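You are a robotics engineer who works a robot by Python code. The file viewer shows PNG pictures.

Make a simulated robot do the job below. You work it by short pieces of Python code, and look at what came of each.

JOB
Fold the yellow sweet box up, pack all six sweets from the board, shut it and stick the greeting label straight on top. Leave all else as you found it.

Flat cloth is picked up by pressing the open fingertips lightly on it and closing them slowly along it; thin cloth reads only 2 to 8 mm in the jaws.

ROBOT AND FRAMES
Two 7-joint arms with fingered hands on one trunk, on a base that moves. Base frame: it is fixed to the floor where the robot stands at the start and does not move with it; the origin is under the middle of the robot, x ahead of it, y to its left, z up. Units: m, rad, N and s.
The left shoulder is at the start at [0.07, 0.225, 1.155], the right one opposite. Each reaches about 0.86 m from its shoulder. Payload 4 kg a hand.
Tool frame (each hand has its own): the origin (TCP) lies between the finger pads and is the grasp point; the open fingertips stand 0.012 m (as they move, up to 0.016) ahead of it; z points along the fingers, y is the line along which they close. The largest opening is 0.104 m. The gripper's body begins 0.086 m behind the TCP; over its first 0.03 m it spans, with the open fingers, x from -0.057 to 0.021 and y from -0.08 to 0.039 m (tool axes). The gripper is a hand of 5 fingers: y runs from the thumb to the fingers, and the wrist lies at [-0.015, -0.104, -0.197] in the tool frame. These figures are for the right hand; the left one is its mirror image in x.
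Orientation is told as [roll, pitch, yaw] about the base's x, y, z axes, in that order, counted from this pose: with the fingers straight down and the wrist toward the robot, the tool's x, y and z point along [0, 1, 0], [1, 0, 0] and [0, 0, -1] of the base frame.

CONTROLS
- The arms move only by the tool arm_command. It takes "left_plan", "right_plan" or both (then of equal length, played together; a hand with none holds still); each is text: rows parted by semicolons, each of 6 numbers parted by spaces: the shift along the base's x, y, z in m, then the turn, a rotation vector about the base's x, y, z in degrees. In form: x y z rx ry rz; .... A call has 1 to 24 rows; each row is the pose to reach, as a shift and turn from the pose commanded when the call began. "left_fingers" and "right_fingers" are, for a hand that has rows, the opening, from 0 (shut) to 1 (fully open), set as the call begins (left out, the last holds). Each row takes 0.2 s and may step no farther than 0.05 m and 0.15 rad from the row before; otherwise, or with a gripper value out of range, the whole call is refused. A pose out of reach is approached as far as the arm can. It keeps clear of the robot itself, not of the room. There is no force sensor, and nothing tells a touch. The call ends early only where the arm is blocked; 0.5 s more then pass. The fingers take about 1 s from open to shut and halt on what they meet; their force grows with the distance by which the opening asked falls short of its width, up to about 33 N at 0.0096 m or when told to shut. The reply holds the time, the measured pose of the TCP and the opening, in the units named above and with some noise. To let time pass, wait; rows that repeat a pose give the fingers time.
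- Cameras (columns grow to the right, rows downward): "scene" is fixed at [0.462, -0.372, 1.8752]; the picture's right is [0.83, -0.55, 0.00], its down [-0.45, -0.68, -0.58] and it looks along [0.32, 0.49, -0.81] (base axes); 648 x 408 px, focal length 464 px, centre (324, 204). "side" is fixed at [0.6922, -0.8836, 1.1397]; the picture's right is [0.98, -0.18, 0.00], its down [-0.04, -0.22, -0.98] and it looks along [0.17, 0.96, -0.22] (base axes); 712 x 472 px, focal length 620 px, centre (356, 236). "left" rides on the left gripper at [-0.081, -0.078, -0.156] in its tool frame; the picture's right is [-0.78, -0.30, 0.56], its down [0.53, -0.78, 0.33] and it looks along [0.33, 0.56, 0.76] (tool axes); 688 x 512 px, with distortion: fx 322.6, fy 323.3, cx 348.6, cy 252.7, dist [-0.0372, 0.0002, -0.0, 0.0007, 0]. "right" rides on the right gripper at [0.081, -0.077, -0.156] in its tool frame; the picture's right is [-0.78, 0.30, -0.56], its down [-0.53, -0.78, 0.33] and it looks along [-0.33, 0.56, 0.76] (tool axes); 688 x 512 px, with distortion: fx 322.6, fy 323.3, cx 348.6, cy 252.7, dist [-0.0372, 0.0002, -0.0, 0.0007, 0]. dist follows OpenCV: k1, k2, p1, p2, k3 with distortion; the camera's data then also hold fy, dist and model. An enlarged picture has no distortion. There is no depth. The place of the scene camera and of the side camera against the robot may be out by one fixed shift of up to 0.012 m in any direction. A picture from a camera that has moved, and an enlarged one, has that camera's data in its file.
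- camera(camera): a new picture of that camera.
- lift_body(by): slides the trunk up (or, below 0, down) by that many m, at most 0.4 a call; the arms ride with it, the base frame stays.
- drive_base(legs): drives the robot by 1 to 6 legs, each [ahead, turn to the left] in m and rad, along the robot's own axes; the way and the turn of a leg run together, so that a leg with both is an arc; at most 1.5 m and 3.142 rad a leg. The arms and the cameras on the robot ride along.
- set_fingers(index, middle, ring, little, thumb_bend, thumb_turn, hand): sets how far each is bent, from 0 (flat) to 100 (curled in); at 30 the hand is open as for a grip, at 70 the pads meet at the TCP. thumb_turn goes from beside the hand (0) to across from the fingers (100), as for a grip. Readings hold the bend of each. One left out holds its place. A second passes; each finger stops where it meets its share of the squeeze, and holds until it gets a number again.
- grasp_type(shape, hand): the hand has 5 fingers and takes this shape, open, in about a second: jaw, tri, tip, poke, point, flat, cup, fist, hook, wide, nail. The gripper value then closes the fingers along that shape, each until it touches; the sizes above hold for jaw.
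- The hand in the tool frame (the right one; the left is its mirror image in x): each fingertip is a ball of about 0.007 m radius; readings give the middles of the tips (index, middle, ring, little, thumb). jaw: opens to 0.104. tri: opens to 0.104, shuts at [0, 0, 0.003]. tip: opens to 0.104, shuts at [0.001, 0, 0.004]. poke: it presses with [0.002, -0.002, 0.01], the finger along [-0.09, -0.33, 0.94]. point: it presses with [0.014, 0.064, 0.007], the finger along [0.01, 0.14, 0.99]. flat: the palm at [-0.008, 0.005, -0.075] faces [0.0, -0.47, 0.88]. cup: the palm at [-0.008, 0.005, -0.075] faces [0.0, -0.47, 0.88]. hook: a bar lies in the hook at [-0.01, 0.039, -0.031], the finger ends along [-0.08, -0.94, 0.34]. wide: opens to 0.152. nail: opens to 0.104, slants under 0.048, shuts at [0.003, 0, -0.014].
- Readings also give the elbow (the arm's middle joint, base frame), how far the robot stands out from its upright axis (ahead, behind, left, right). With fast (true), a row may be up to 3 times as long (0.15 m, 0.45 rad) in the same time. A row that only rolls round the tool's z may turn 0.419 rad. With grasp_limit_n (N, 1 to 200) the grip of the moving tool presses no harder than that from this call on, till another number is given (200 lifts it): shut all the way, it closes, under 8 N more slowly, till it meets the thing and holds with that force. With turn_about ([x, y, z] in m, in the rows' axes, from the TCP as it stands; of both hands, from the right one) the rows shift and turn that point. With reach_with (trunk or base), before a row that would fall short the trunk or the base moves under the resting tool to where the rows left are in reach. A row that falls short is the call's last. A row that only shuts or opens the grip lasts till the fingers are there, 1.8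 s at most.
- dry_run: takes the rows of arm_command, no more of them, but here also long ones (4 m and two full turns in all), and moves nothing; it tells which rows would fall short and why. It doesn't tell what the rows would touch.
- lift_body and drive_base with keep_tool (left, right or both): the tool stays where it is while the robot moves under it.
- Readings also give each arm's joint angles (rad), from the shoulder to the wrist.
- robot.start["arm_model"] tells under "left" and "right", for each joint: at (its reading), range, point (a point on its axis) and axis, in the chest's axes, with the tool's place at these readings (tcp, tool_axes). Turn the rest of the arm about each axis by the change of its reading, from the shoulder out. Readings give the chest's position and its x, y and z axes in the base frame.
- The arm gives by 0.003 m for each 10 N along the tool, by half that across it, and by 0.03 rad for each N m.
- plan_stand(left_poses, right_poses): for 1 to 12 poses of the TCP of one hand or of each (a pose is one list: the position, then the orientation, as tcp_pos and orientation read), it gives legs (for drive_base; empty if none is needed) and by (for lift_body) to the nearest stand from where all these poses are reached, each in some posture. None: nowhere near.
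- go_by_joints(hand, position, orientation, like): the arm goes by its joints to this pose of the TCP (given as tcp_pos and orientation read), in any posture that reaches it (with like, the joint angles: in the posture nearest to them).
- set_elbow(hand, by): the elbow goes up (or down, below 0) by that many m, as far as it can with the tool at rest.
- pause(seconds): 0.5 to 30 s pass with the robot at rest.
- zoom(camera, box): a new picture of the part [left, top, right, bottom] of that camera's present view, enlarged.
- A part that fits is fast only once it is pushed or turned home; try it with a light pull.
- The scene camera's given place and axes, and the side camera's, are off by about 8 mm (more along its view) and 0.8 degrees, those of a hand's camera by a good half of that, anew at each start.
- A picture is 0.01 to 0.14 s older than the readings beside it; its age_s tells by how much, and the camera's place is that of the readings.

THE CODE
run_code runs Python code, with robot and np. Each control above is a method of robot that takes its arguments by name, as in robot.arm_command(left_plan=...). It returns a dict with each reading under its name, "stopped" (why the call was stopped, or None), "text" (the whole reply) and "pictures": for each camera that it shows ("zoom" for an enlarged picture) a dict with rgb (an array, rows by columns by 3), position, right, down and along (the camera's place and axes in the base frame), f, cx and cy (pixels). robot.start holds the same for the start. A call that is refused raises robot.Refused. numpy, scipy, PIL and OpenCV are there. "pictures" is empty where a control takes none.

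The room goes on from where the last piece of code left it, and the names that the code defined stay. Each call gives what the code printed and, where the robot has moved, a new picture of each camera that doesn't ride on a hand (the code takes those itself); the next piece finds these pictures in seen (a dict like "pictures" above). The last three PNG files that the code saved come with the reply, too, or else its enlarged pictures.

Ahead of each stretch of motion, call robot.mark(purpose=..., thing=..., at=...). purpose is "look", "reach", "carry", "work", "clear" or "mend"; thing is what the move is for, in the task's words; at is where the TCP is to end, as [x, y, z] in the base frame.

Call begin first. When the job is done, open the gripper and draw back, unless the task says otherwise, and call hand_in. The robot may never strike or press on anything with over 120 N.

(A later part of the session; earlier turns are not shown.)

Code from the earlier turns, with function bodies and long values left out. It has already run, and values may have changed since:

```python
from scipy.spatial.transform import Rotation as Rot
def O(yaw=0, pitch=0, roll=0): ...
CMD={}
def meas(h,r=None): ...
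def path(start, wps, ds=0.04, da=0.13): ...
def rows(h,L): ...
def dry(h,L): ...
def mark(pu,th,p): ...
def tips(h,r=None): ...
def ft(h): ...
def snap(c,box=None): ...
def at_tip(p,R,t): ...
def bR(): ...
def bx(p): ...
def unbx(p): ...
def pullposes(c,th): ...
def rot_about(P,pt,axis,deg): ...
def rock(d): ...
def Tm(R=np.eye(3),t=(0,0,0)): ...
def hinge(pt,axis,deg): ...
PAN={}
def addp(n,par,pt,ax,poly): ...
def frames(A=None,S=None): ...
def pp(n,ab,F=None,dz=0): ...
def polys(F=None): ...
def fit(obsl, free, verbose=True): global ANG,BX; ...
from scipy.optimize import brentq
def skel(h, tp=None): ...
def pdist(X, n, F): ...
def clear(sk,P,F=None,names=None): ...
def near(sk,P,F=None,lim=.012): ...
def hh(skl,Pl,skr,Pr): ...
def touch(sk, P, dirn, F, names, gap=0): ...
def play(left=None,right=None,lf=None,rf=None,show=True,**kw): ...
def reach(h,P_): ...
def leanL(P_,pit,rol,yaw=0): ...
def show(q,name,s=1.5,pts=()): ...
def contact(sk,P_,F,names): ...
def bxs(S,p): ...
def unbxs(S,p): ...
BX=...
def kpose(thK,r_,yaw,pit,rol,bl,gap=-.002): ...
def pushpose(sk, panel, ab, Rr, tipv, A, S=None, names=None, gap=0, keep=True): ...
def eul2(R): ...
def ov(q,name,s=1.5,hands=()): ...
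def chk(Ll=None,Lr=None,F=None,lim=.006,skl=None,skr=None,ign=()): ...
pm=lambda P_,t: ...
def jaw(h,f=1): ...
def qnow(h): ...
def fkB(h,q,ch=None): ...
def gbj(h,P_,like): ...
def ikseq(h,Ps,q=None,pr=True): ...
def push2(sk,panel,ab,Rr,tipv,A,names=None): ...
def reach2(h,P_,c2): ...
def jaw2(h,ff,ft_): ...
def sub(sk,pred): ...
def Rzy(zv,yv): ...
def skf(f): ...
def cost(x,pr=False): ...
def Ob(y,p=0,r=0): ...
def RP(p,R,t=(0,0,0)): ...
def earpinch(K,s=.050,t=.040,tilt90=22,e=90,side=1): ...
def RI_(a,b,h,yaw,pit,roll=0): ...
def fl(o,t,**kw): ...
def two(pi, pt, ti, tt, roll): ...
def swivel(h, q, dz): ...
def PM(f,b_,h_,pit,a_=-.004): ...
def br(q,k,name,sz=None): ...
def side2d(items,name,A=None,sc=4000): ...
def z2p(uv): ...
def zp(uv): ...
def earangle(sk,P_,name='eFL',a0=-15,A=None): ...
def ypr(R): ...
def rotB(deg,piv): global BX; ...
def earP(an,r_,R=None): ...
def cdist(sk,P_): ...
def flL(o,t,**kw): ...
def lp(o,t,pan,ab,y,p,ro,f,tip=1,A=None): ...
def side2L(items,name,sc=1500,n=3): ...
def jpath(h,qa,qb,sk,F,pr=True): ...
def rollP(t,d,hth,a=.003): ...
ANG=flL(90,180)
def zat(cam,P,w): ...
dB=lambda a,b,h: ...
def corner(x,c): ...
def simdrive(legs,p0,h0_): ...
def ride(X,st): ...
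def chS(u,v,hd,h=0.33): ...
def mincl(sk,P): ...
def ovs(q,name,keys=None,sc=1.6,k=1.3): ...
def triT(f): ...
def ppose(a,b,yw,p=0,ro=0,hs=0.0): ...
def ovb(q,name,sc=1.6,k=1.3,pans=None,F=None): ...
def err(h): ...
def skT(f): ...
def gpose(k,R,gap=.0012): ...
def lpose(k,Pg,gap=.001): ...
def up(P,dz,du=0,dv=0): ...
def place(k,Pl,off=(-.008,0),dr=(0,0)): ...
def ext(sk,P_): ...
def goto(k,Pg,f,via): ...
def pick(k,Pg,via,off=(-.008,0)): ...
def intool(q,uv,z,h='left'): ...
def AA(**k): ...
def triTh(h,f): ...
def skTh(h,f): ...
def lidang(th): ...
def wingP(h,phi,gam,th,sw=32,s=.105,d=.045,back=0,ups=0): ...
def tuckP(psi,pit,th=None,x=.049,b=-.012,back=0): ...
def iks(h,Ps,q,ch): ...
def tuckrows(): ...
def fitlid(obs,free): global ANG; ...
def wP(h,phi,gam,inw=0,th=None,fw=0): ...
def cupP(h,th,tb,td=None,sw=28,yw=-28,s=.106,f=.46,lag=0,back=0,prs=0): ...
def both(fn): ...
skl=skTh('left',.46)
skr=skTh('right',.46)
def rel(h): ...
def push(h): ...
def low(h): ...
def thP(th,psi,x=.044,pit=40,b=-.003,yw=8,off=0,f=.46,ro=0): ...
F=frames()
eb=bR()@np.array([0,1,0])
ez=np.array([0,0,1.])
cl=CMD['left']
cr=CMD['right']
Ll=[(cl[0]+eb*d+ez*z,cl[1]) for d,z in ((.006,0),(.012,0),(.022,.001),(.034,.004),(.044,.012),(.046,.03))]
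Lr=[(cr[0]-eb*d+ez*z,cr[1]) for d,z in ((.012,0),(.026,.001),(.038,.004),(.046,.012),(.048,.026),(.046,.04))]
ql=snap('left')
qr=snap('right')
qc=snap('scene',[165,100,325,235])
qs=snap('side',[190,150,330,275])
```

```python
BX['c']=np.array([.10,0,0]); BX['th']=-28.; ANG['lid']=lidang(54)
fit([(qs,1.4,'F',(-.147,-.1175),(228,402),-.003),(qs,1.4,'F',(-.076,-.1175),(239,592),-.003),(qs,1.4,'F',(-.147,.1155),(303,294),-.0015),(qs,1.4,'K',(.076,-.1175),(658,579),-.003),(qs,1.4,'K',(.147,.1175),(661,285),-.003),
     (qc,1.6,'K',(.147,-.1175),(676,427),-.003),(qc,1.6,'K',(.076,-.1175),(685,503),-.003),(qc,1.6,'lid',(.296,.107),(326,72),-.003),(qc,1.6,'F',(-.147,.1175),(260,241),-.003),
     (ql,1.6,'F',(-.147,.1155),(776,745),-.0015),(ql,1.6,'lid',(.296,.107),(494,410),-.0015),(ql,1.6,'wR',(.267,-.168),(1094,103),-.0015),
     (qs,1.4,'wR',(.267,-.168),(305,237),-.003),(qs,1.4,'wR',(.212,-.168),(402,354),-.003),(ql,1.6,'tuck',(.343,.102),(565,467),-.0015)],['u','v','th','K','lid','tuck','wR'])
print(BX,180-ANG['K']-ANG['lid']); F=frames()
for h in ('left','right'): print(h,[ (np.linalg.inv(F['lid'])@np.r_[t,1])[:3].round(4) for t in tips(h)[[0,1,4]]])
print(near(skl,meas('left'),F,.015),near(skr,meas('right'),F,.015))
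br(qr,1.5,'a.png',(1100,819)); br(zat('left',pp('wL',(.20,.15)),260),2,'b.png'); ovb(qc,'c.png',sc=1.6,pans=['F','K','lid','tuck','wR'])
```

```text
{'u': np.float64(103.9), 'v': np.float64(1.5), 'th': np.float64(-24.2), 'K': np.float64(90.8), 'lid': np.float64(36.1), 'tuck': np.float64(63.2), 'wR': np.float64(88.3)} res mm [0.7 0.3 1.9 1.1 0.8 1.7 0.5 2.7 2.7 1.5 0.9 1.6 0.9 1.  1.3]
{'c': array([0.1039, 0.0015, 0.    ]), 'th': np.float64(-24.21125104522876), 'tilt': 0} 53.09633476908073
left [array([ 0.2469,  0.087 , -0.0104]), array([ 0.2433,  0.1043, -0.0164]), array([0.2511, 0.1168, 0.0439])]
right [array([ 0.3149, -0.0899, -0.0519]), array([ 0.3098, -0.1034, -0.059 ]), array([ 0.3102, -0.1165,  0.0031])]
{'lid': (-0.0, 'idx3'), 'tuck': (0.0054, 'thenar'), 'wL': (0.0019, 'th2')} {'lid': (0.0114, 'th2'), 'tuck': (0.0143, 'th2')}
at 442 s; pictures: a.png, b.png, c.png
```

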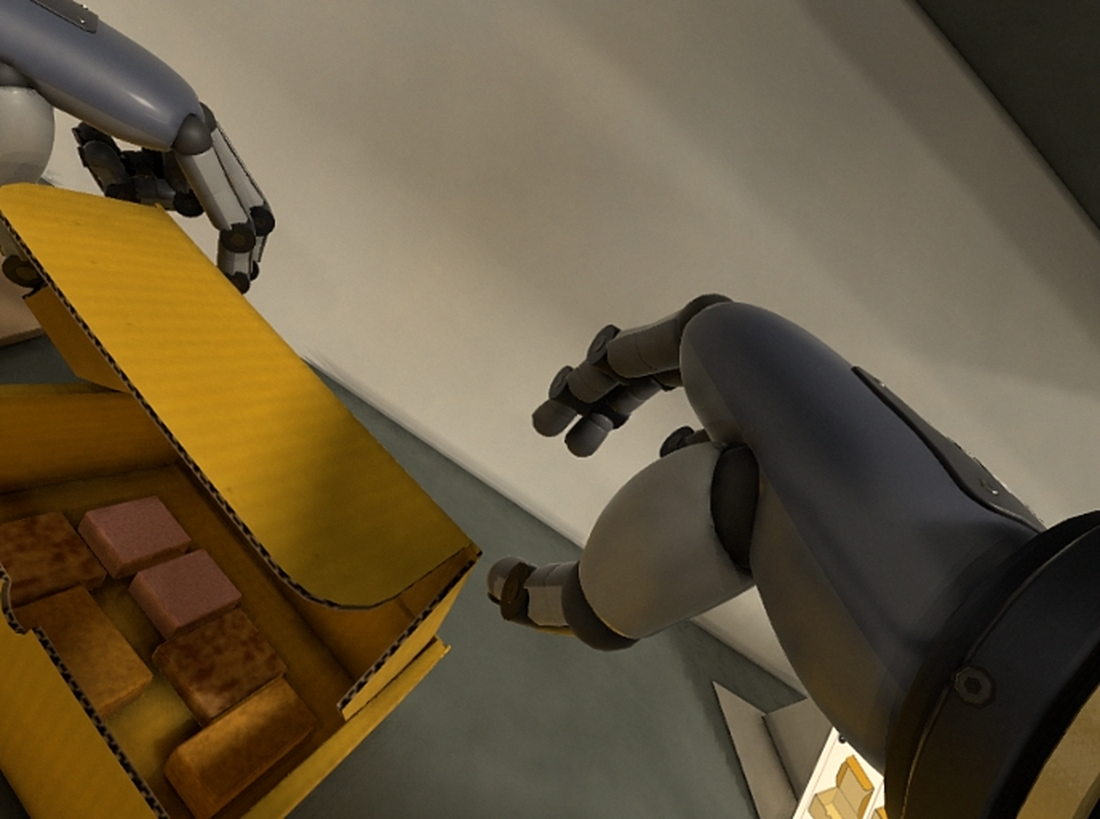

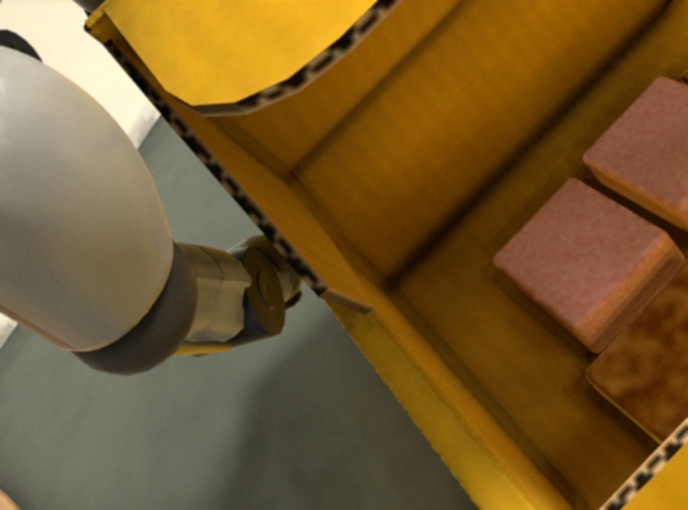

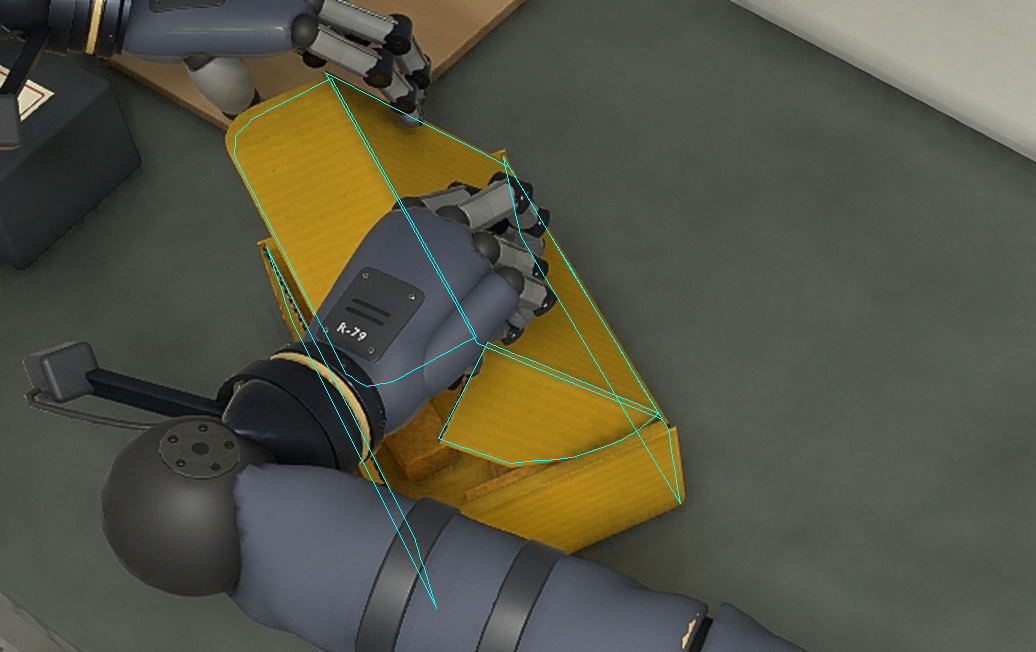

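```python
ANG['K']=90.; ANG['lid']=lidang(53); ANG['wL']=88
YR=30  # hand yaw against the box
def fingP(th,s,pit,b=-.002,prs=0,off=0,yw=None,f=.46):
    # lowest of index/middle touches the lid's top at s, their midpoint at b
    F=frames(AA(lid=lidang(th))); R=Ob(YR if yw is None else yw,pit,0); T=triTh('right',f)[:2]@R.T
    n=F['lid'][:3,2]; es=F['lid'][:3,0]; eb_=F['lid'][:3,1]; i=np.argmax(T@n)
    p=pp('lid',(.147+s,b),F,-.003-.007+prs-off)
    return p-(T[i]@n)*n-(T[i]@es)*es-(T.mean(0)@eb_)*eb_,R
def cupF(th,psi,x=.044,b=-.028,prs=0.0005,f=.46):
    # thumb on the tuck; pitch such that a fingertip touches the lid
    F=frames(AA(lid=lidang(th),tuck=psi)); n=F['lid'][:3,2]; o=F['lid'][:3,3]
    g=lambda pit:max(((thP(th,psi,x,pit,b,YR,f=f)[0]+Ob(YR,pit)@t-o)@n) for t in triTh('right',f)[:2])+.010-prs
    pit=brentq(g,-40,80); P_=thP(th,psi,x,pit,b,YR,f=f); cupF.pit=pit
    cupF.s=[round(float((P_[0]+P_[1]@t-o)@F['lid'][:3,0]-.147),3) for t in triTh('right',f)[:2]]
    return P_
for th,psi in ((53,63),(42,63),(31,63),(31,85),(31,110),(20,110)):
    P_=cupF(th,psi); print(th,psi,round(cupF.pit,1),cupF.s,unbx(P_[0]+P_[1]@triTh('right',.46)[4]).round(3),near(skr,P_,frames(AA(lid=lidang(th),tuck=psi)),.01),hh(skl,CMD['left'],skr,P_)); ikseq('right',[P_])
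```

```text
Traceback (most recent call last):
  File "code277", line 18, in <module>
    P_=cupF(th,psi); print(th,psi,round(cupF.pit,1),cupF.s,unbx(P_[0]+P_[1]@triTh('right',.46)[4]).round(3),near(skr,P_,frames(AA(lid=lidang(th),tuck=psi)),.01),hh(skl,CMD['left'],skr,P_)); ikseq('right',[P_])
  File "code277", line 14, in cupF
    pit=brentq(g,-40,80); P_=thP(th,psi,x,pit,b,YR,f=f); cupF.pit=pit
ValueError: f(a) and f(b) must have different signs
at 442 s; pictures: none, as the robot has not moved
```

```python
def cupF(th,psi,x=.044,b=-.028,prs=0.0005,f=.46):
    F=frames(AA(lid=lidang(th),tuck=psi)); n=F['lid'][:3,2]; o=F['lid'][:3,3]
    g=lambda pit:max(((thP(th,psi,x,pit,b,YR,f=f)[0]+Ob(YR,pit)@t-o)@n) for t in triTh('right',f)[:2])+.010-prs
    pit=brentq(g,-50,94-th); P_=thP(th,psi,x,pit,b,YR,f=f); cupF.pit=pit
    cupF.s=[round(float((P_[0]+P_[1]@t-o)@F['lid'][:3,0]-.147),3) for t in triTh('right',f)[:2]]
    return P_
for th,psi in ((53,63),(42,63),(31,63),(31,85),(31,110),(20,110)):
  try:
    P_=cupF(th,psi); print(th,psi,round(cupF.pit,1),cupF.s,unbx(P_[0]+P_[1]@triTh('right',.46)[4]).round(3),near(skr,P_,frames(AA(lid=lidang(th),tuck=psi)),.01),hh(skl,CMD['left'],skr,P_)); ikseq('right',[P_])
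  except Exception as e: print(th,psi,e)
```

```text
53 63 5.2 [0.151, 0.145] [-0.059 -0.028  0.19 ] {'lid': (-0.0003, 'idx3'), 'tuck': (-0.0003, 'idx3')} (0.062, 'idx1', 'idx2')
   [ 1.3  -0.08 -1.16  1.67  0.54 -1.88  1.24] 0.0001 [-0.05 -0.31  0.25] 0.459
42 63 13.4 [0.15, 0.143] [-0.079 -0.028  0.162] {'lid': (-0.0004, 'idx3'), 'tuck': (-0.0004, 'idx3')} (0.066, 'cam', 'cam')
   [ 1.25 -0.08 -1.28  1.79  0.37 -1.88  1.34] 0.0 [-0.05 -0.31  0.23] 0.431
31 63 21.1 [0.148, 0.141] [-0.094 -0.028  0.131] {'lid': (-0.0005, 'idx3'), 'tuck': (-0.0005, 'idx3')} (0.065, 'cam', 'cam')
   [ 1.19 -0.08 -1.42  1.86  0.19 -1.88  1.44] 0.0 [-0.06 -0.31  0.21] 0.414
31 85 34.0 [0.144, 0.137] [-0.085 -0.028  0.116] {'lid': (-0.0005, 'idx3'), 'tuck': (-0.0, 'th2')} (0.083, 'cam', 'cam')
   [ 1.18 -0.05 -1.58  1.91 -0.07 -1.86  1.52] 0.0 [-0.06 -0.32  0.21] 0.403
31 110 37.1 [0.128, 0.12] [-0.069 -0.028  0.105] {'lid': (-0.0005, 'idx3'), 'tuck': (-0.0, 'th2')} (0.084, 'cam', 'cam')
   [ 1.16 -0.01 -1.62  1.89 -0.13 -1.82  1.55] 0.0 [-0.06 -0.33  0.2 ] 0.407
20 110 43.4 [0.124, 0.115] [-0.073 -0.028  0.076] {'F': (-0.0018, 'th2'), 'lid': (-0.002, 'ring2'), 'tuck': (-0.002, 'ring2')} (0.096, 'idx3', 'idx3')
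   [ 1.12 -0.02 -1.74  1.86 -0.3  -1.82  1.62] 0.0 [-0.07 -0.32  0.18] 0.416
at 442 s; pictures: none, as the robot has not moved
```

```python
FR=.62; skr=skTh('right',FR); YR=27
for th,psi in ((53,63),(42,63),(31,63),(31,85),(31,110),(25,110),(21,108)):
    P_=cupF(th,psi,f=FR,x=.042); print(th,psi,round(cupF.pit,1),cupF.s,unbx(P_[0]+P_[1]@triTh('right',FR)[4]).round(3),unbx(P_[0]+P_[1]@triTh('right',FR)[0]).round(3),near(skr,P_,frames(AA(lid=lidang(th),tuck=psi)),.012),hh(skl,CMD['left'],skr,P_)); ikseq('right',[P_])
def stopP(b=-.01,gap=.001,h=.052,yw=-30,pit=-6,ro=-8):
    R=Ob(yw,pit,ro); return bx((.0775+.0078+gap,b,h))-R@triTh('left',.46)[4],R
for yw in (-20,-35,-50):
    P_=stopP(yw=yw); print(yw,near(skl,P_,frames(AA(lid=lidang(31))),.015),[hh(skl,P_,skr,cupF(*a,f=FR,x=.042)) for a in ((31,63),(31,110))]); ikseq('left',[P_])
```

```text
53 63 -12.4 [0.123, 0.118] [-0.057 -0.028  0.19 ] [0.009 0.015 0.172] {'lid': (-0.0005, 'idx3'), 'tuck': (0.0, 'th2')} (0.052, 'idx1', 'idx2')
   [ 1.3  -0.16 -1.02  1.39  0.71 -1.93  1.13] 0.0001 [-0.05 -0.28  0.26] 0.518
42 63 -2.8 [0.123, 0.117] [-0.077 -0.028  0.163] [-0.01   0.016  0.158] {'lid': (-0.0005, 'idx3'), 'tuck': (-0.0, 'th2')} (0.054, 'idx1', 'idx1')
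   [ 1.25 -0.13 -1.14  1.57  0.58 -1.9   1.25] 0.0001 [-0.06 -0.29  0.24] 0.481
31 63 6.4 [0.123, 0.116] [-0.092 -0.028  0.132] [-0.025  0.016  0.14 ] {'lid': (-0.0005, 'idx3'), 'tuck': (-0.0, 'th2')} (0.037, 'cam', 'cam')
   [ 1.19 -0.11 -1.27  1.7   0.41 -1.88  1.36] 0.0001 [-0.06 -0.3   0.22] 0.452
31 85 13.7 [0.115, 0.108] [-0.084 -0.028  0.118] [-0.019  0.015  0.136] {'lid': (-0.0005, 'idx3'), 'tuck': (-0.0, 'th2')} (0.035, 'cam', 'cam')
   [ 1.18 -0.08 -1.35  1.76  0.29 -1.85  1.41] 0.0 [-0.06 -0.31  0.21] 0.44
31 110 15.3 [0.098, 0.091] [-0.069 -0.028  0.107] [-0.004  0.015  0.127] {'lid': (-0.0005, 'idx3'), 'tuck': (-0.0, 'th2')} (0.031, 'cam', 'cam')
   [ 1.17 -0.05 -1.37  1.75  0.26 -1.8   1.41] 0.0 [-0.06 -0.32  0.21] 0.442
25 110 20.0 [0.097, 0.09] [-0.072 -0.028  0.091] [-0.009  0.014  0.118] {'lid': (-0.0005, 'idx3'), 'tuck': (-0.0, 'th2')} (0.038, 'cam', 'cam')
   [ 1.15 -0.04 -1.45  1.78  0.16 -1.79  1.46] 0.0 [-0.06 -0.32  0.2 ] 0.435
21 108 23.3 [0.098, 0.091] [-0.075 -0.028  0.081] [-0.013  0.014  0.112] {'F': (0.0027, 'th2'), 'lid': (-0.0005, 'idx3'), 'tuck': (-0.0, 'th2')} (0.047, 'cam', 'cam')
   [ 1.13 -0.04 -1.5   1.79  0.08 -1.79  1.49] 0.0 [-0.07 -0.32  0.19] 0.432
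-20 {'K': (0.001, 'th2'), 'lid': (0.0029, 'th2')} [(0.026, 'cam', 'palm'), (0.023, 'cam', 'palm')]
   [ 1.21  0.4  -1.17  1.21  1.33 -1.14 -0.03] 0.0001 [-0.07  0.21  0.23] 0.55
-35 {'K': (0.001, 'th2'), 'lid': (0.0028, 'th2')} [(0.015, 'cam', 'palm'), (0.014, 'cam', 'palm')]
   [ 1.23  0.36 -1.17  1.1   1.48 -1.2  -0.37] 0.0001 [-0.07  0.2   0.23] 0.567
-50 {'K': (0.001, 'th2'), 'lid': (0.0025, 'th2')} [(0.008, 'cam', 'palm'), (0.009, 'cam', 'palm')]
   [ 1.25  0.3  -1.16  0.98  1.59 -1.31 -0.69] 0.0002 [-0.06  0.18  0.24] 0.584
at 442 s; pictures: none, as the robot has not moved
```

```python
RPs=[cupF(*a,f=FR,x=.042) for a in ((31,63),(31,110),(21,108))]
for yw,pit,ro in ((-10,-6,-8),(5,-6,0),(5,-14,0),(-10,-16,0),(-25,-18,0),(15,-14,10),(0,-20,10)):
    P_=stopP(b=-.012,yw=yw,pit=pit,ro=ro); print(yw,pit,ro,near(skl,P_,frames(AA(lid=lidang(31))),.015),min(hh(skl,P_,skr,q_) for q_ in RPs)); ikseq('left',[P_])
```

```text
-10 -6 -8 {'K': (0.001, 'th2'), 'lid': (0.0029, 'th2')} (0.029, 'wrist', 'mid1')
   [ 1.18  0.42 -1.15  1.27  1.19 -1.14  0.2 ] 0.0001 [-0.08  0.22  0.22] 0.539
5 -6 0 {'K': (0.001, 'th2'), 'lid': (0.003, 'th2')} (0.01, 'wrist', 'palm')
   [ 1.14  0.39 -1.12  1.38  0.85 -1.28  0.53] 0.0001 [-0.08  0.21  0.21] 0.52
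5 -14 0 {'K': (0.001, 'th2'), 'lid': (0.0052, 'th2')} (0.038, 'wrist', 'palm')
   [ 1.24  0.33 -1.2   1.22  1.   -1.33  0.48] 0.0001 [-0.06  0.19  0.23] 0.548
-10 -16 0 {'K': (0.001, 'th2'), 'lid': (0.0053, 'th2')} (0.047, 'wrist', 'mid1')
   [ 1.27  0.3  -1.25  1.15  1.15 -1.3   0.18] 0.0001 [-0.06  0.18  0.24] 0.56
-25 -18 0 {'K': (0.001, 'th2'), 'lid': (0.005, 'th2')} (0.046, 'cam', 'palm')
   [ 1.3   0.27 -1.27  1.07  1.27 -1.31 -0.11] 0.0001 [-0.06  0.17  0.25] 0.571
15 -14 10 {'K': (0.001, 'th2'), 'lid': (0.006, 'th2')} (0.041, 'wrist', 'palm')
   [ 1.25  0.26 -1.24  1.21  0.82 -1.46  0.64] 0.0001 [-0.06  0.16  0.24] 0.549
0 -20 10 {'K': (0.001, 'th2'), 'lid': (0.0066, 'th2')} (0.056, 'wrist', 'palm')
   [ 1.3   0.23 -1.3   1.11  0.99 -1.41  0.34] 0.0001 [-0.05  0.15  0.25] 0.566
at 442 s; pictures: none, as the robot has not moved
```

```python
Pa=cupF(53,62,f=FR,x=.042); cr=CMD['right']; nl=-frames()['lid'][:3,2]
W1=(cr[0]+[0,-.004,.035],Ob(30,31)); W2=(Pa[0]+[0,-.035,.062],Ob(28,8)); W3=(Pa[0]+nl*.014+[0,0,.018],Pa[1])
Lr=path(cr,[W1+(.02,),W2,W3],.035,.13)+path(W3,[Pa],.009)
for i,P_ in enumerate(Lr): print(i,near(skr,P_,frames(),.025),hh(skl,CMD['left'],skr,P_))
ikseq('right',Lr[::3]+[Pa]); dry('right',Lr)
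```

```text
0 {'lid': (0.0246, 'th2')} (0.171, 'idx1', 'idx3')
1 {} (0.178, 'idx1', 'idx3')
2 {} (0.159, 'idx1', 'idx3')
3 {} (0.14, 'idx1', 'idx3')
4 {} (0.122, 'idx1', 'idx3')
5 {} (0.103, 'idx1', 'idx3')
6 {} (0.087, 'idx1', 'idx3')
7 {} (0.072, 'idx1', 'idx3')
8 {'lid': (0.0243, 'idx3'), 'tuck': (0.0249, 'th2')} (0.058, 'idx1', 'idx2')
9 {'lid': (0.0181, 'idx3'), 'tuck': (0.0189, 'th2')} (0.056, 'idx1', 'idx2')
10 {'lid': (0.0119, 'idx3'), 'tuck': (0.0129, 'th2')} (0.054, 'idx1', 'idx2')
11 {'lid': (0.0057, 'idx3'), 'tuck': (0.0069, 'th2')} (0.053, 'idx1', 'idx2')
12 {'lid': (-0.0005, 'idx3'), 'tuck': (0.0009, 'th2')} (0.051, 'idx1', 'idx2')
   [ 1.32  0.29 -1.34  2.25  0.17 -1.87  1.38] 0.0 [-0.05 -0.43  0.26] 0.312
   [ 1.37  0.13 -1.17  2.    0.46 -1.94  1.29] 0.0 [-0.04 -0.38  0.27] 0.38
   [ 1.38 -0.05 -1.06  1.62  0.66 -1.94  1.19] 0.0 [-0.04 -0.32  0.28] 0.471
   [ 1.37 -0.15 -1.02  1.34  0.77 -1.92  1.12] 0.0 [-0.05 -0.28  0.28] 0.526
   [ 1.33 -0.15 -1.05  1.38  0.75 -1.91  1.15] 0.0 [-0.05 -0.29  0.26] 0.519
   [ 1.33 -0.15 -1.05  1.38  0.75 -1.91  1.15] 0.0 [-0.05 -0.29  0.26] 0.519
dry right 13 every row is in reach
at 442 s; pictures: scene, side
```

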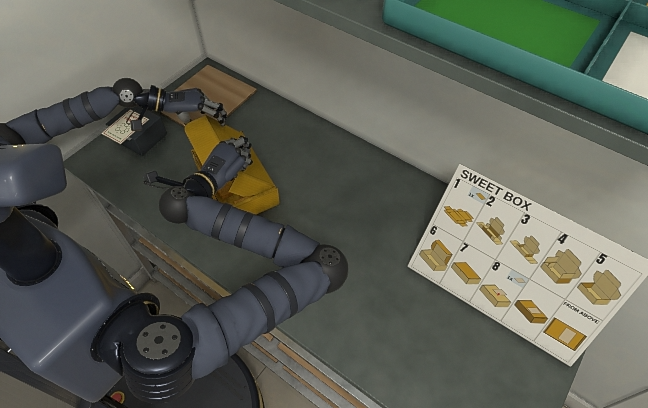

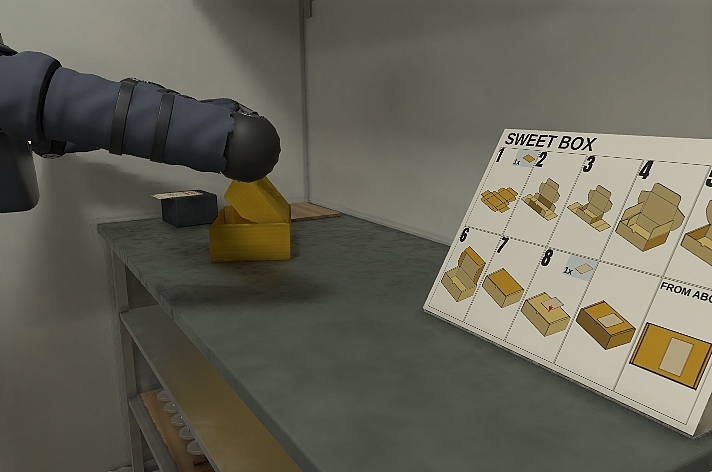

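```python
mark('reach','lid and tuck flap',Pa[0])
r=play(right=Lr,rf=FR); ft('right')
qr=snap('right'); ql=snap('left'); qs=snap('side',[190,130,330,275])
ovb(qr,'a.png',pans=['F','K','lid','tuck']); ovb(ql,'b.png',pans=['lid','tuck','F','wL']); ovb(qs,'c.png',sc=1.4,pans=['F','K','lid','tuck','wR'])
```

```text
t 444.8 stopped: None chest [-0.436 -0.127  0.334]
  left [0.1476 0.1006 0.1429] ypr [-48.5  30.    1.6] w 0.0477 q [ 0.77  1.11 -0.77  1.8   1.75 -0.6  -0.56] el [-0.25  0.39  0.23]
  right [0.0796 0.0012 0.1864] ypr [  2.5 -13.1  -0.2] w 0.0656 q [ 1.69 -0.04 -1.5   1.38  1.26 -1.58  1.37] el [-0.04 -0.32  0.37]
  err right [-0.0013  0.      0.0014] [-0.2  0.1 -0.2]
right tri [45.0, 45.0, 95.0, 96.0, 45.0, 99.0] [[0.008, 0.0384, 0.004], [-0.0073, 0.0394, 0.0041], [-0.0251, -0.0069, -0.0554], [-0.0362, -0.0086, -0.0627], [-0.0006, -0.0404, 0.0034]]
at 445 s; pictures: scene, side, a.png, b.png, c.png
```

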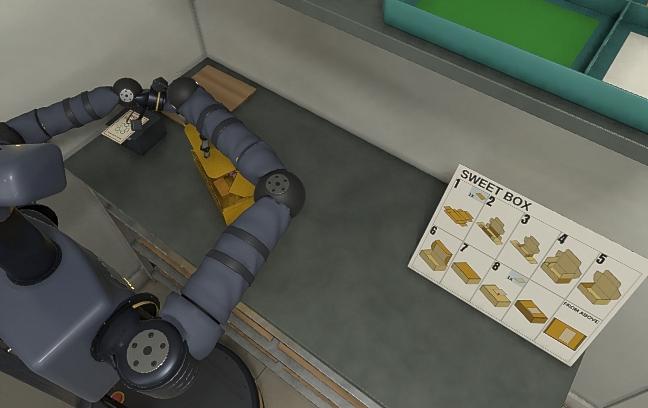

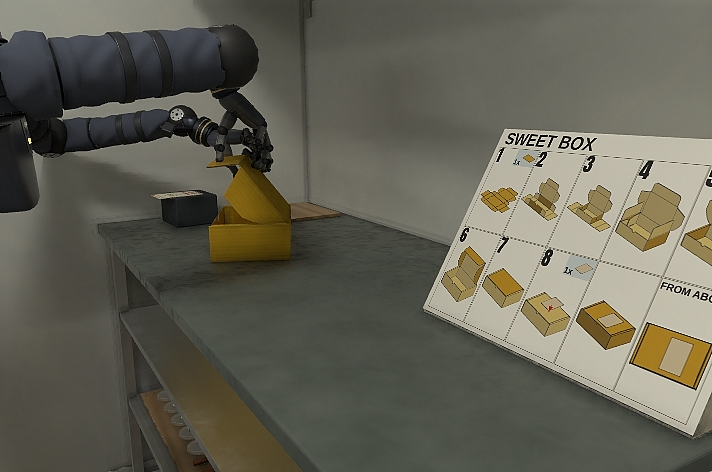

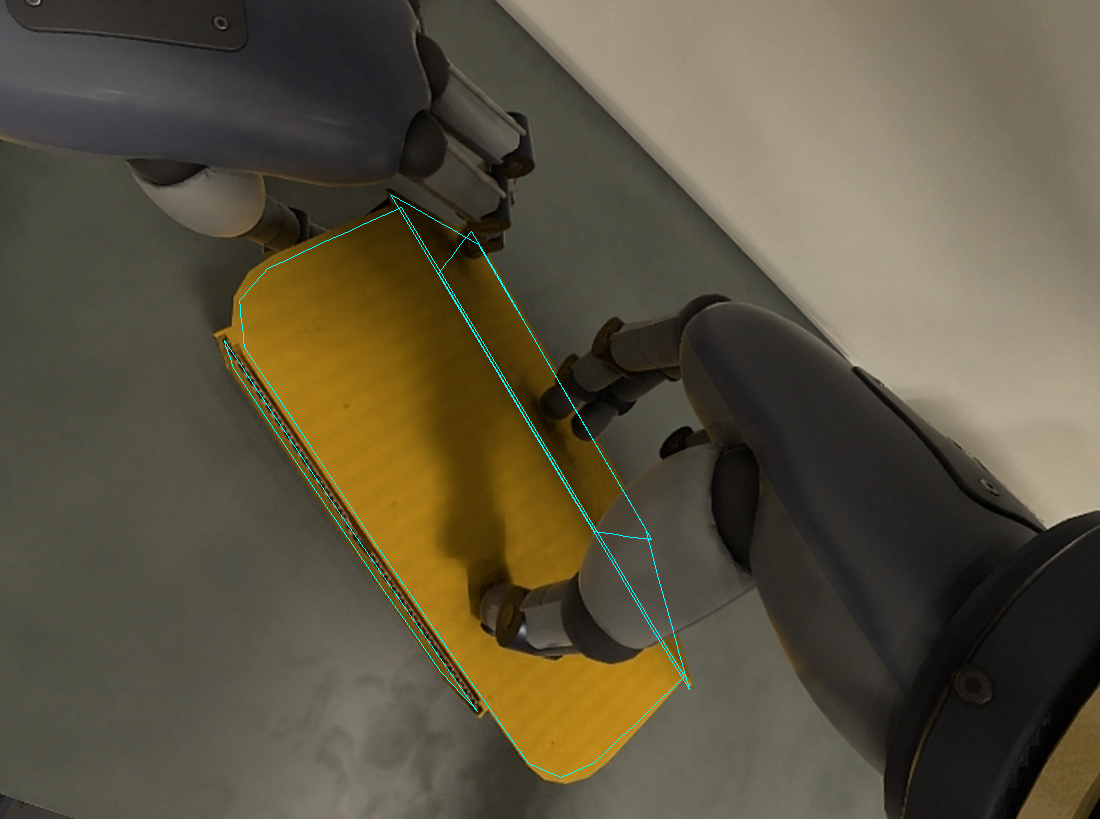

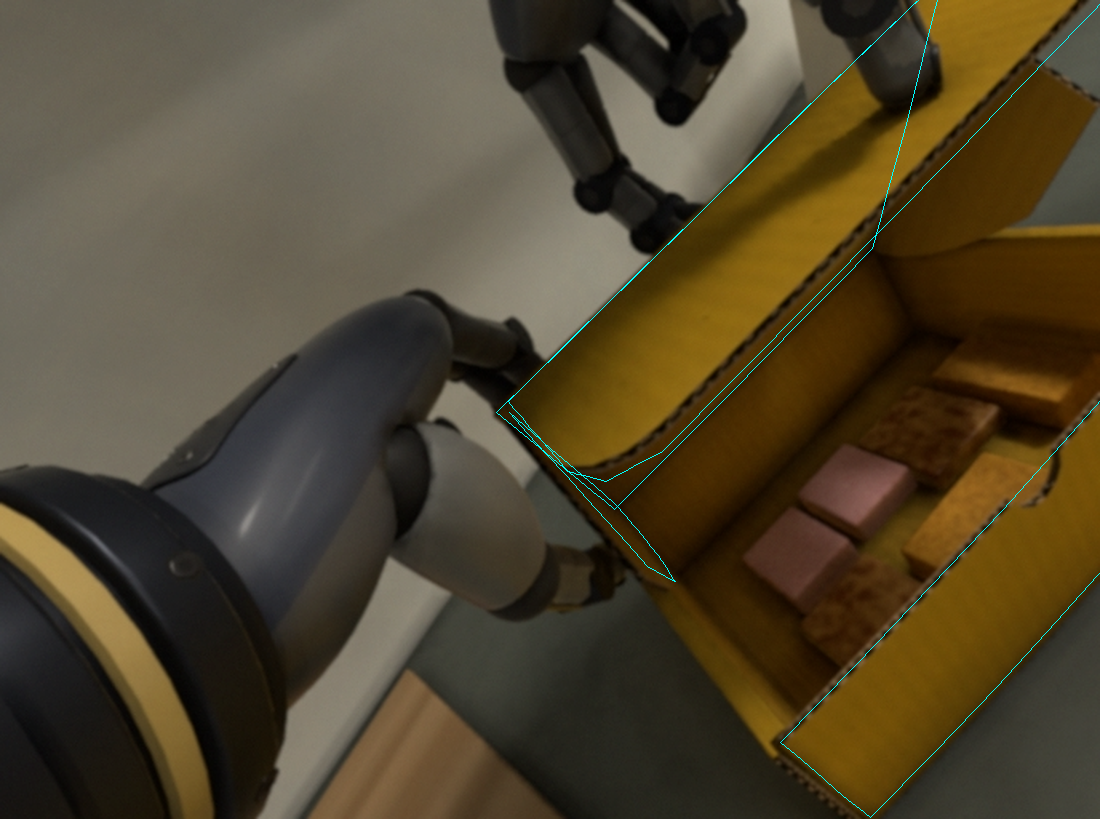

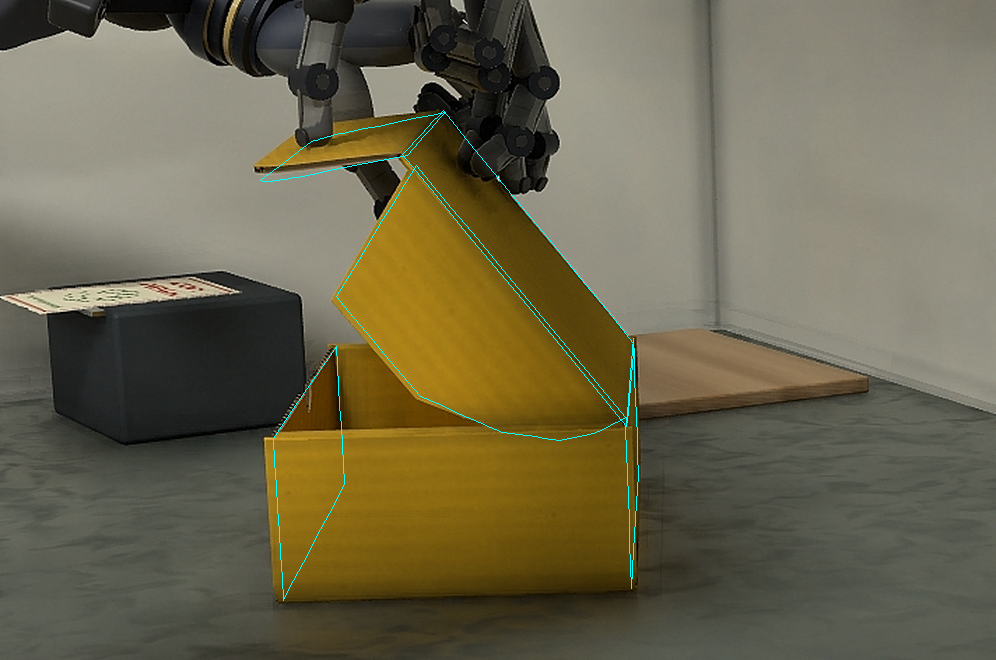

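```python
qz=zat('left',pp('wL',(.195,.155)),150); br(qz,2.4,'a.png',(1032,768)); ovb(qz,'b.png',sc=1.5,k=2.4,pans=['wL','bL','iL'])
print(PAN['bL'][3],unbx(pp('bL',PAN['bL'][3][0][:2])),unbx(pp('bL',PAN['bL'][3][2][:2])))
```

```text
[[-0.0735  0.189   0.    ]
 [-0.0735  0.196   0.    ]
 [ 0.0735  0.196   0.    ]
 [ 0.0735  0.189   0.    ]] [-0.0735  0.1185  0.0685] [0.0735 0.1115 0.0685]
at 445 s; pictures: a.png, b.png
```

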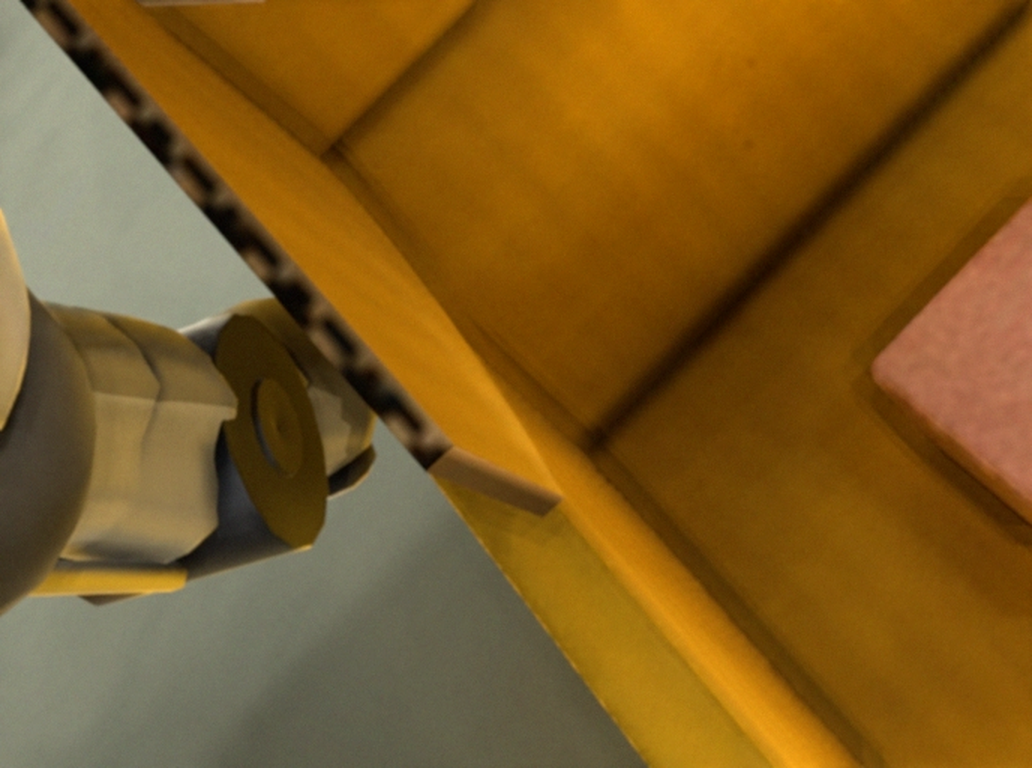

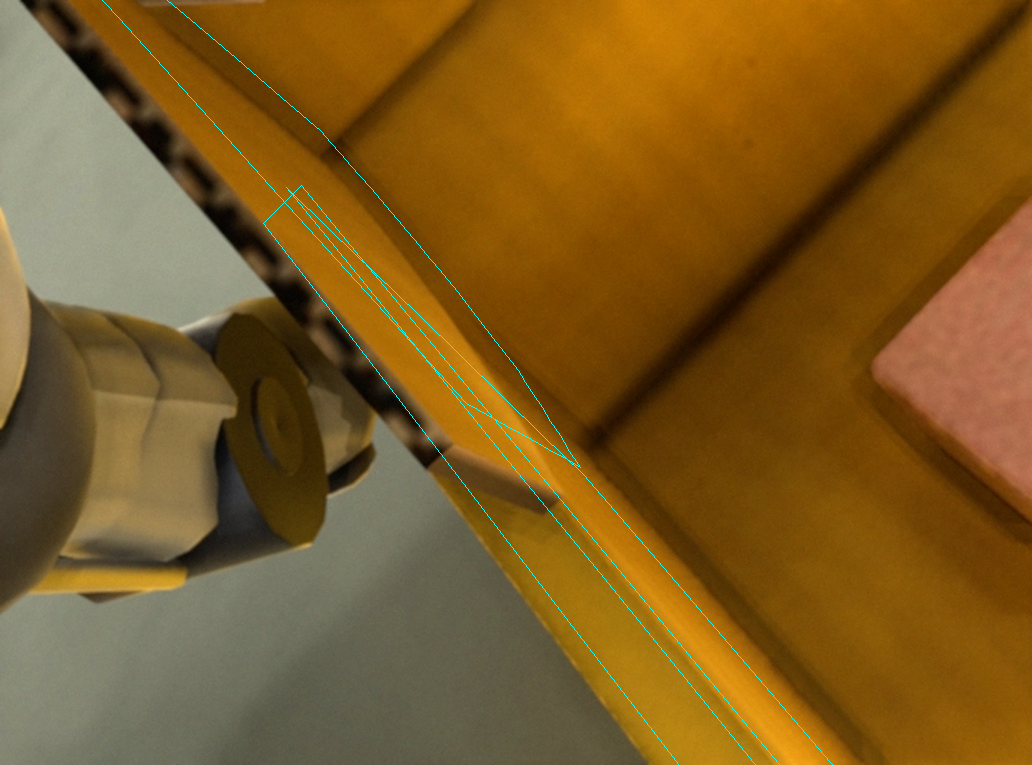

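```python
eb=bR()@np.array([0,1,0]); ea=bR()@np.array([1,0,0]); cl=CMD['left']
Ps=stopP(b=-.012,yw=-15,pit=-18,ro=0,gap=.012)
Ll=[cl,(cl[0]+eb*.004+ea*.001,cl[1])]+path((cl[0]+eb*.004+ea*.001,cl[1]),[(cl[0]+eb*.022+ea*.012+ez*.006,cl[1],.02),(np.array([.225,.085,.14]),O(-46,8,1)),(Ps[0]+ea*.012+eb*.03+ez*.045,O(-41,-13,0)),Ps],.04,.13)
ths=[51,49,46,43,40,37,34.5,32.5,32]; Lr=[cupF(t,64,f=FR,x=.042,prs=.001) for t in ths]
for i,P_ in enumerate(Ll):
    j=min(i,len(Lr)-1); print(i,near(skl,P_,frames(AA(lid=lidang(ths[j]))),.015),hh(skl,P_,skr,Lr[j]))
ikseq('left',Ll[::3]+[Ps]); dry('left',Ll); dry('right',Lr)
```

```text
0 {'lid': (0.0047, 'idx3'), 'tuck': (0.0057, 'thenar'), 'wL': (0.0023, 'th2')} (0.051, 'idx1', 'idx2')
1 {'lid': (0.0088, 'idx3'), 'tuck': (0.0099, 'thenar'), 'wL': (0.0064, 'th2')} (0.055, 'idx1', 'idx1')
2 {} (0.065, 'idx1', 'idx1')
3 {} (0.069, 'cam', 'cam')
4 {} (0.048, 'cam', 'cam')
5 {} (0.055, 'cam', 'cam')
6 {} (0.061, 'cam', 'palm')
7 {} (0.04, 'cam', 'palm')
8 {} (0.034, 'cam', 'palm')
9 {} (0.046, 'cam', 'palm')
10 {} (0.071, 'cam', 'palm')
11 {} (0.071, 'cam', 'palm')
12 {'K': (0.012, 'th2')} (0.066, 'wrist', 'palm')
   [ 0.78  1.1  -0.78  1.79  1.74 -0.61 -0.55] 0.0 [-0.24  0.39  0.23] 0.432
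   [ 0.81  1.06 -0.75  1.69  1.8  -0.67 -0.63] 0.0 [-0.23  0.38  0.23] 0.455
   [ 1.19  0.76 -0.99  1.39  1.47 -1.06 -0.34] 0.0001 [-0.13  0.32  0.25] 0.518
   [ 1.32  0.43 -1.17  1.17  1.28 -1.24 -0.08] 0.0 [-0.07  0.22  0.26] 0.556
   [ 1.3   0.24 -1.27  1.01  1.21 -1.3   0.04] 0.0 [-0.05  0.16  0.25] 0.579
   [ 1.3   0.24 -1.27  1.01  1.21 -1.3   0.04] 0.0 [-0.05  0.16  0.25] 0.579
dry left 13 left hand would fall short: row 13 (row 13: the arm would meet the other arm; short by 0.018 m and 0.035 rad; the last pose is in reach with the trunk moved by -0.05 m; with reach_with the robot looks for a place from which the rows are in reach)
dry right 9 every row is in reach
at 445 s; pictures: scene, side
```

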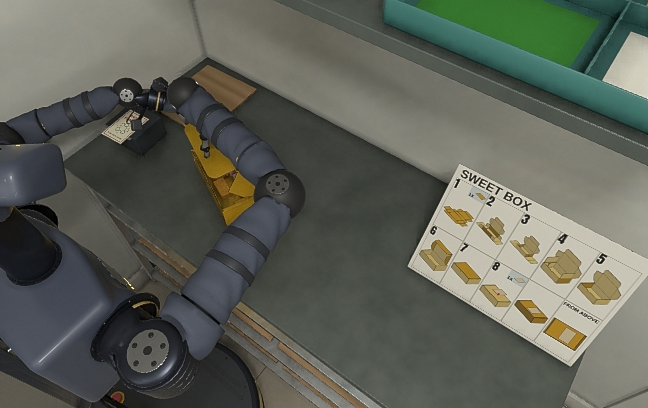

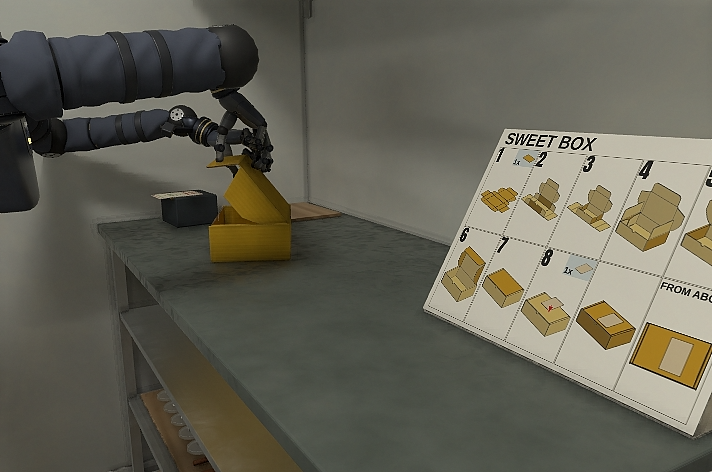

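```python
F=frames(AA(lid=lidang(53),tuck=62)); Tp=tips('right')
I_l=(np.linalg.inv(F['lid'])@np.r_[Tp[0],1])[:3]; T_t=(np.linalg.inv(F['tuck'])@np.r_[Tp[4],1])[:3]; print(I_l.round(4),T_t.round(4))
def twoP(th,psi,Rprev,prs=.001,x=None,Il=None):
    F=frames(AA(lid=lidang(th),tuck=psi)); Il=I_l if Il is None else Il
    I=pp('lid',Il[:2],F,-.010+prs); T=pp('tuck',(T_t[0] if x is None else .296+x,T_t[1]),F,-.0108)
    d=np.linalg.norm(I-T); f=brentq(lambda f:np.linalg.norm(triTh('right',f)[0]-triTh('right',f)[4])-d,0,1.2)
    t=triTh('right',f); a=Rprev@(t[0]-t[4]); a/=np.linalg.norm(a); b_=(I-T)/d; ax=np.cross(a,b_)
    R=Rot.from_rotvec(ax/ (np.linalg.norm(ax)+1e-12)*np.arcsin(np.linalg.norm(ax))).as_matrix()@Rprev
    return (I-R@t[0],R),f
R_=CMD['right'][1]; seqD=[]
for th,psi in ((53,62),(48,62),(43,62),(38,62),(33,62),(32,76),(32,88),(32,100),(31,111),(26,111),(21,110)):
    P_,f=twoP(th,psi,R_); R_=P_[1]; seqD.append((P_,f)); F=frames(AA(lid=lidang(th),tuck=psi))
    print(th,psi,round(f,3),P_[0].round(3),ypr(P_[1]),near(skTh('right',f),P_,F,.01),'tip',unbx(pp('tuck',(.361,0),F,-.003))[[0,2]].round(4))
ikseq('right',[s_[0] for s_ in seqD[::2]])
```

```text
[ 0.2718  0.0132 -0.0091] [ 0.3388 -0.0289 -0.012 ]
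53 62 0.603 [0.079 0.    0.186] [  2. -12.  -0.] {'lid': (-0.001, 'idx3'), 'tuck': (0.0, 'th2')} tip [-0.0781  0.1798]
48 62 0.603 [0.07  0.004 0.176] [ 2. -8.  0.] {'lid': (-0.001, 'idx3'), 'tuck': (0.0, 'th2')} tip [-0.0871  0.166 ]
43 62 0.603 [0.062 0.008 0.166] [ 2. -4.  1.] {'lid': (-0.001, 'idx3'), 'tuck': (0.0, 'th2')} tip [-0.0949  0.1514]
38 62 0.603 [0.055 0.011 0.156] [2. 1. 1.] {'lid': (-0.001, 'idx3'), 'tuck': (0.0, 'th2')} tip [-0.1014  0.1362]
33 62 0.603 [0.048 0.013 0.144] [2. 5. 2.] {'lid': (-0.001, 'idx3'), 'tuck': (0.0, 'th2')} tip [-0.1065  0.1205]
32 76 0.582 [0.049 0.013 0.137] [ 3. 13.  3.] {'lid': (-0.001, 'idx3'), 'tuck': (0.0, 'th2')} tip [-0.0982  0.1044]
32 88 0.558 [0.051 0.012 0.133] [ 5. 19.  3.] {'lid': (-0.001, 'idx3'), 'tuck': (0.0, 'th2')} tip [-0.088   0.0954]
32 100 0.53 [0.054 0.01  0.13 ] [ 8. 25.  2.] {'lid': (-0.001, 'idx3'), 'tuck': (0.0, 'th2')} tip [-0.0761  0.0888]
31 111 0.502 [0.057 0.009 0.126] [13. 31.  1.] {'lid': (-0.001, 'idx3'), 'tuck': (0.0, 'th2')} tip [-0.0645  0.0825]
26 111 0.502 [0.053 0.011 0.115] [15. 35.  1.] {'lid': (-0.001, 'idx3'), 'tuck': (0.0, 'th2')} tip [-0.0651  0.0702]
21 110 0.504 [0.05  0.012 0.104] [16. 38. -0.] {'F': (0.0018, 'th2'), 'lid': (-0.001, 'idx3'), 'tuck': (0.0, 'th2')} tip [-0.0657  0.0579]
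   [ 1.69 -0.03 -1.5   1.41  1.24 -1.58  1.39] 0.0 [-0.04 -0.32  0.37] 0.514
   [ 1.67 -0.02 -1.56  1.58  1.09 -1.57  1.58] 0.0 [-0.04 -0.32  0.37] 0.479
   [ 1.65 -0.03 -1.64  1.71  0.91 -1.58  1.76] 0.0 [-0.04 -0.32  0.36] 0.45
   [ 1.64 -0.03 -1.78  1.86  0.61 -1.58  1.9 ] 0.0 [-0.04 -0.32  0.35] 0.416
   [ 1.64 -0.01 -1.93  1.94  0.34 -1.57  1.97] 0.0 [-0.04 -0.33  0.35] 0.396
   [ 1.6  -0.05 -2.04  1.95  0.15 -1.6   2.05] 0.0 [-0.04 -0.32  0.33] 0.394
at 445 s; pictures: none, as the robot has not moved
```

```python
Lr=[twoP(51,62,CMD['right'][1])[0]]+[s_[0] for s_ in seqD[1:5]]
Ll=[cl,(cl[0]+eb*.008+ea*.002,cl[1]),(cl[0]+eb*.024+ea*.008,cl[1]),(cl[0]+eb*.036+ea*.016,cl[1]),(cl[0]+eb*.038+ea*.018,cl[1])]
print([hh(skl,a,skr,b)[0] for a,b in zip(Ll,Lr)],[hh(skl,Ll[-1],skr,s_[0])[0] for s_ in seqD[5:]]); ikseq('left',Ll[-1:])
mark('work','lower the lid and tuck the flap in',seqD[-1][0][0])
r=play(left=Ll,right=Lr); ft('right')
F=frames(AA(lid=lidang(33),tuck=62))
qr=snap('right'); ql=snap('left'); qs=snap('side',[190,150,330,275])
ovb(ql,'b.png',pans=['lid','tuck','F','wL'],F=F); ovb(qs,'c.png',sc=1.4,pans=['F','K','lid','tuck','wR'],F=F)
```

```text
[0.054, 0.062, 0.079, 0.078, 0.077] [0.087, 0.099, 0.114, 0.114, 0.118, 0.123]
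   [ 0.81  1.03 -0.74  1.62  1.84 -0.7  -0.71] 0.0 [-0.23  0.38  0.22] 0.471
t 446.2 stopped: None chest [-0.437 -0.127  0.334]
  left [0.18   0.1262 0.142 ] ypr [-48.4  30.    1.5] w 0.0487 q [ 0.8   1.03 -0.73  1.62  1.85 -0.7  -0.71] el [-0.23  0.37  0.22]
  right [0.0474 0.0132 0.1448] ypr [1.3 4.5 2. ] w 0.0527 q [ 1.64 -0.04 -1.63  1.71  0.91 -1.59  1.75] el [-0.04 -0.32  0.36]
  err left [-0.0015 -0.0006 -0.0006] [-0.3 -0.1  0.1]
  err right [-0.0011 -0.0003  0.0005] [ 0.2  0.3 -0.3]
right tri [49.0, 51.0, 97.0, 98.0, 50.0, 100.0] [[0.0069, 0.0351, 0.0044], [-0.0089, 0.0323, 0.0046], [-0.0257, -0.0063, -0.0581], [-0.0372, -0.0082, -0.0646], [-0.0003, -0.0347, 0.003]]
at 447 s; pictures: scene, side, b.png, c.png
```

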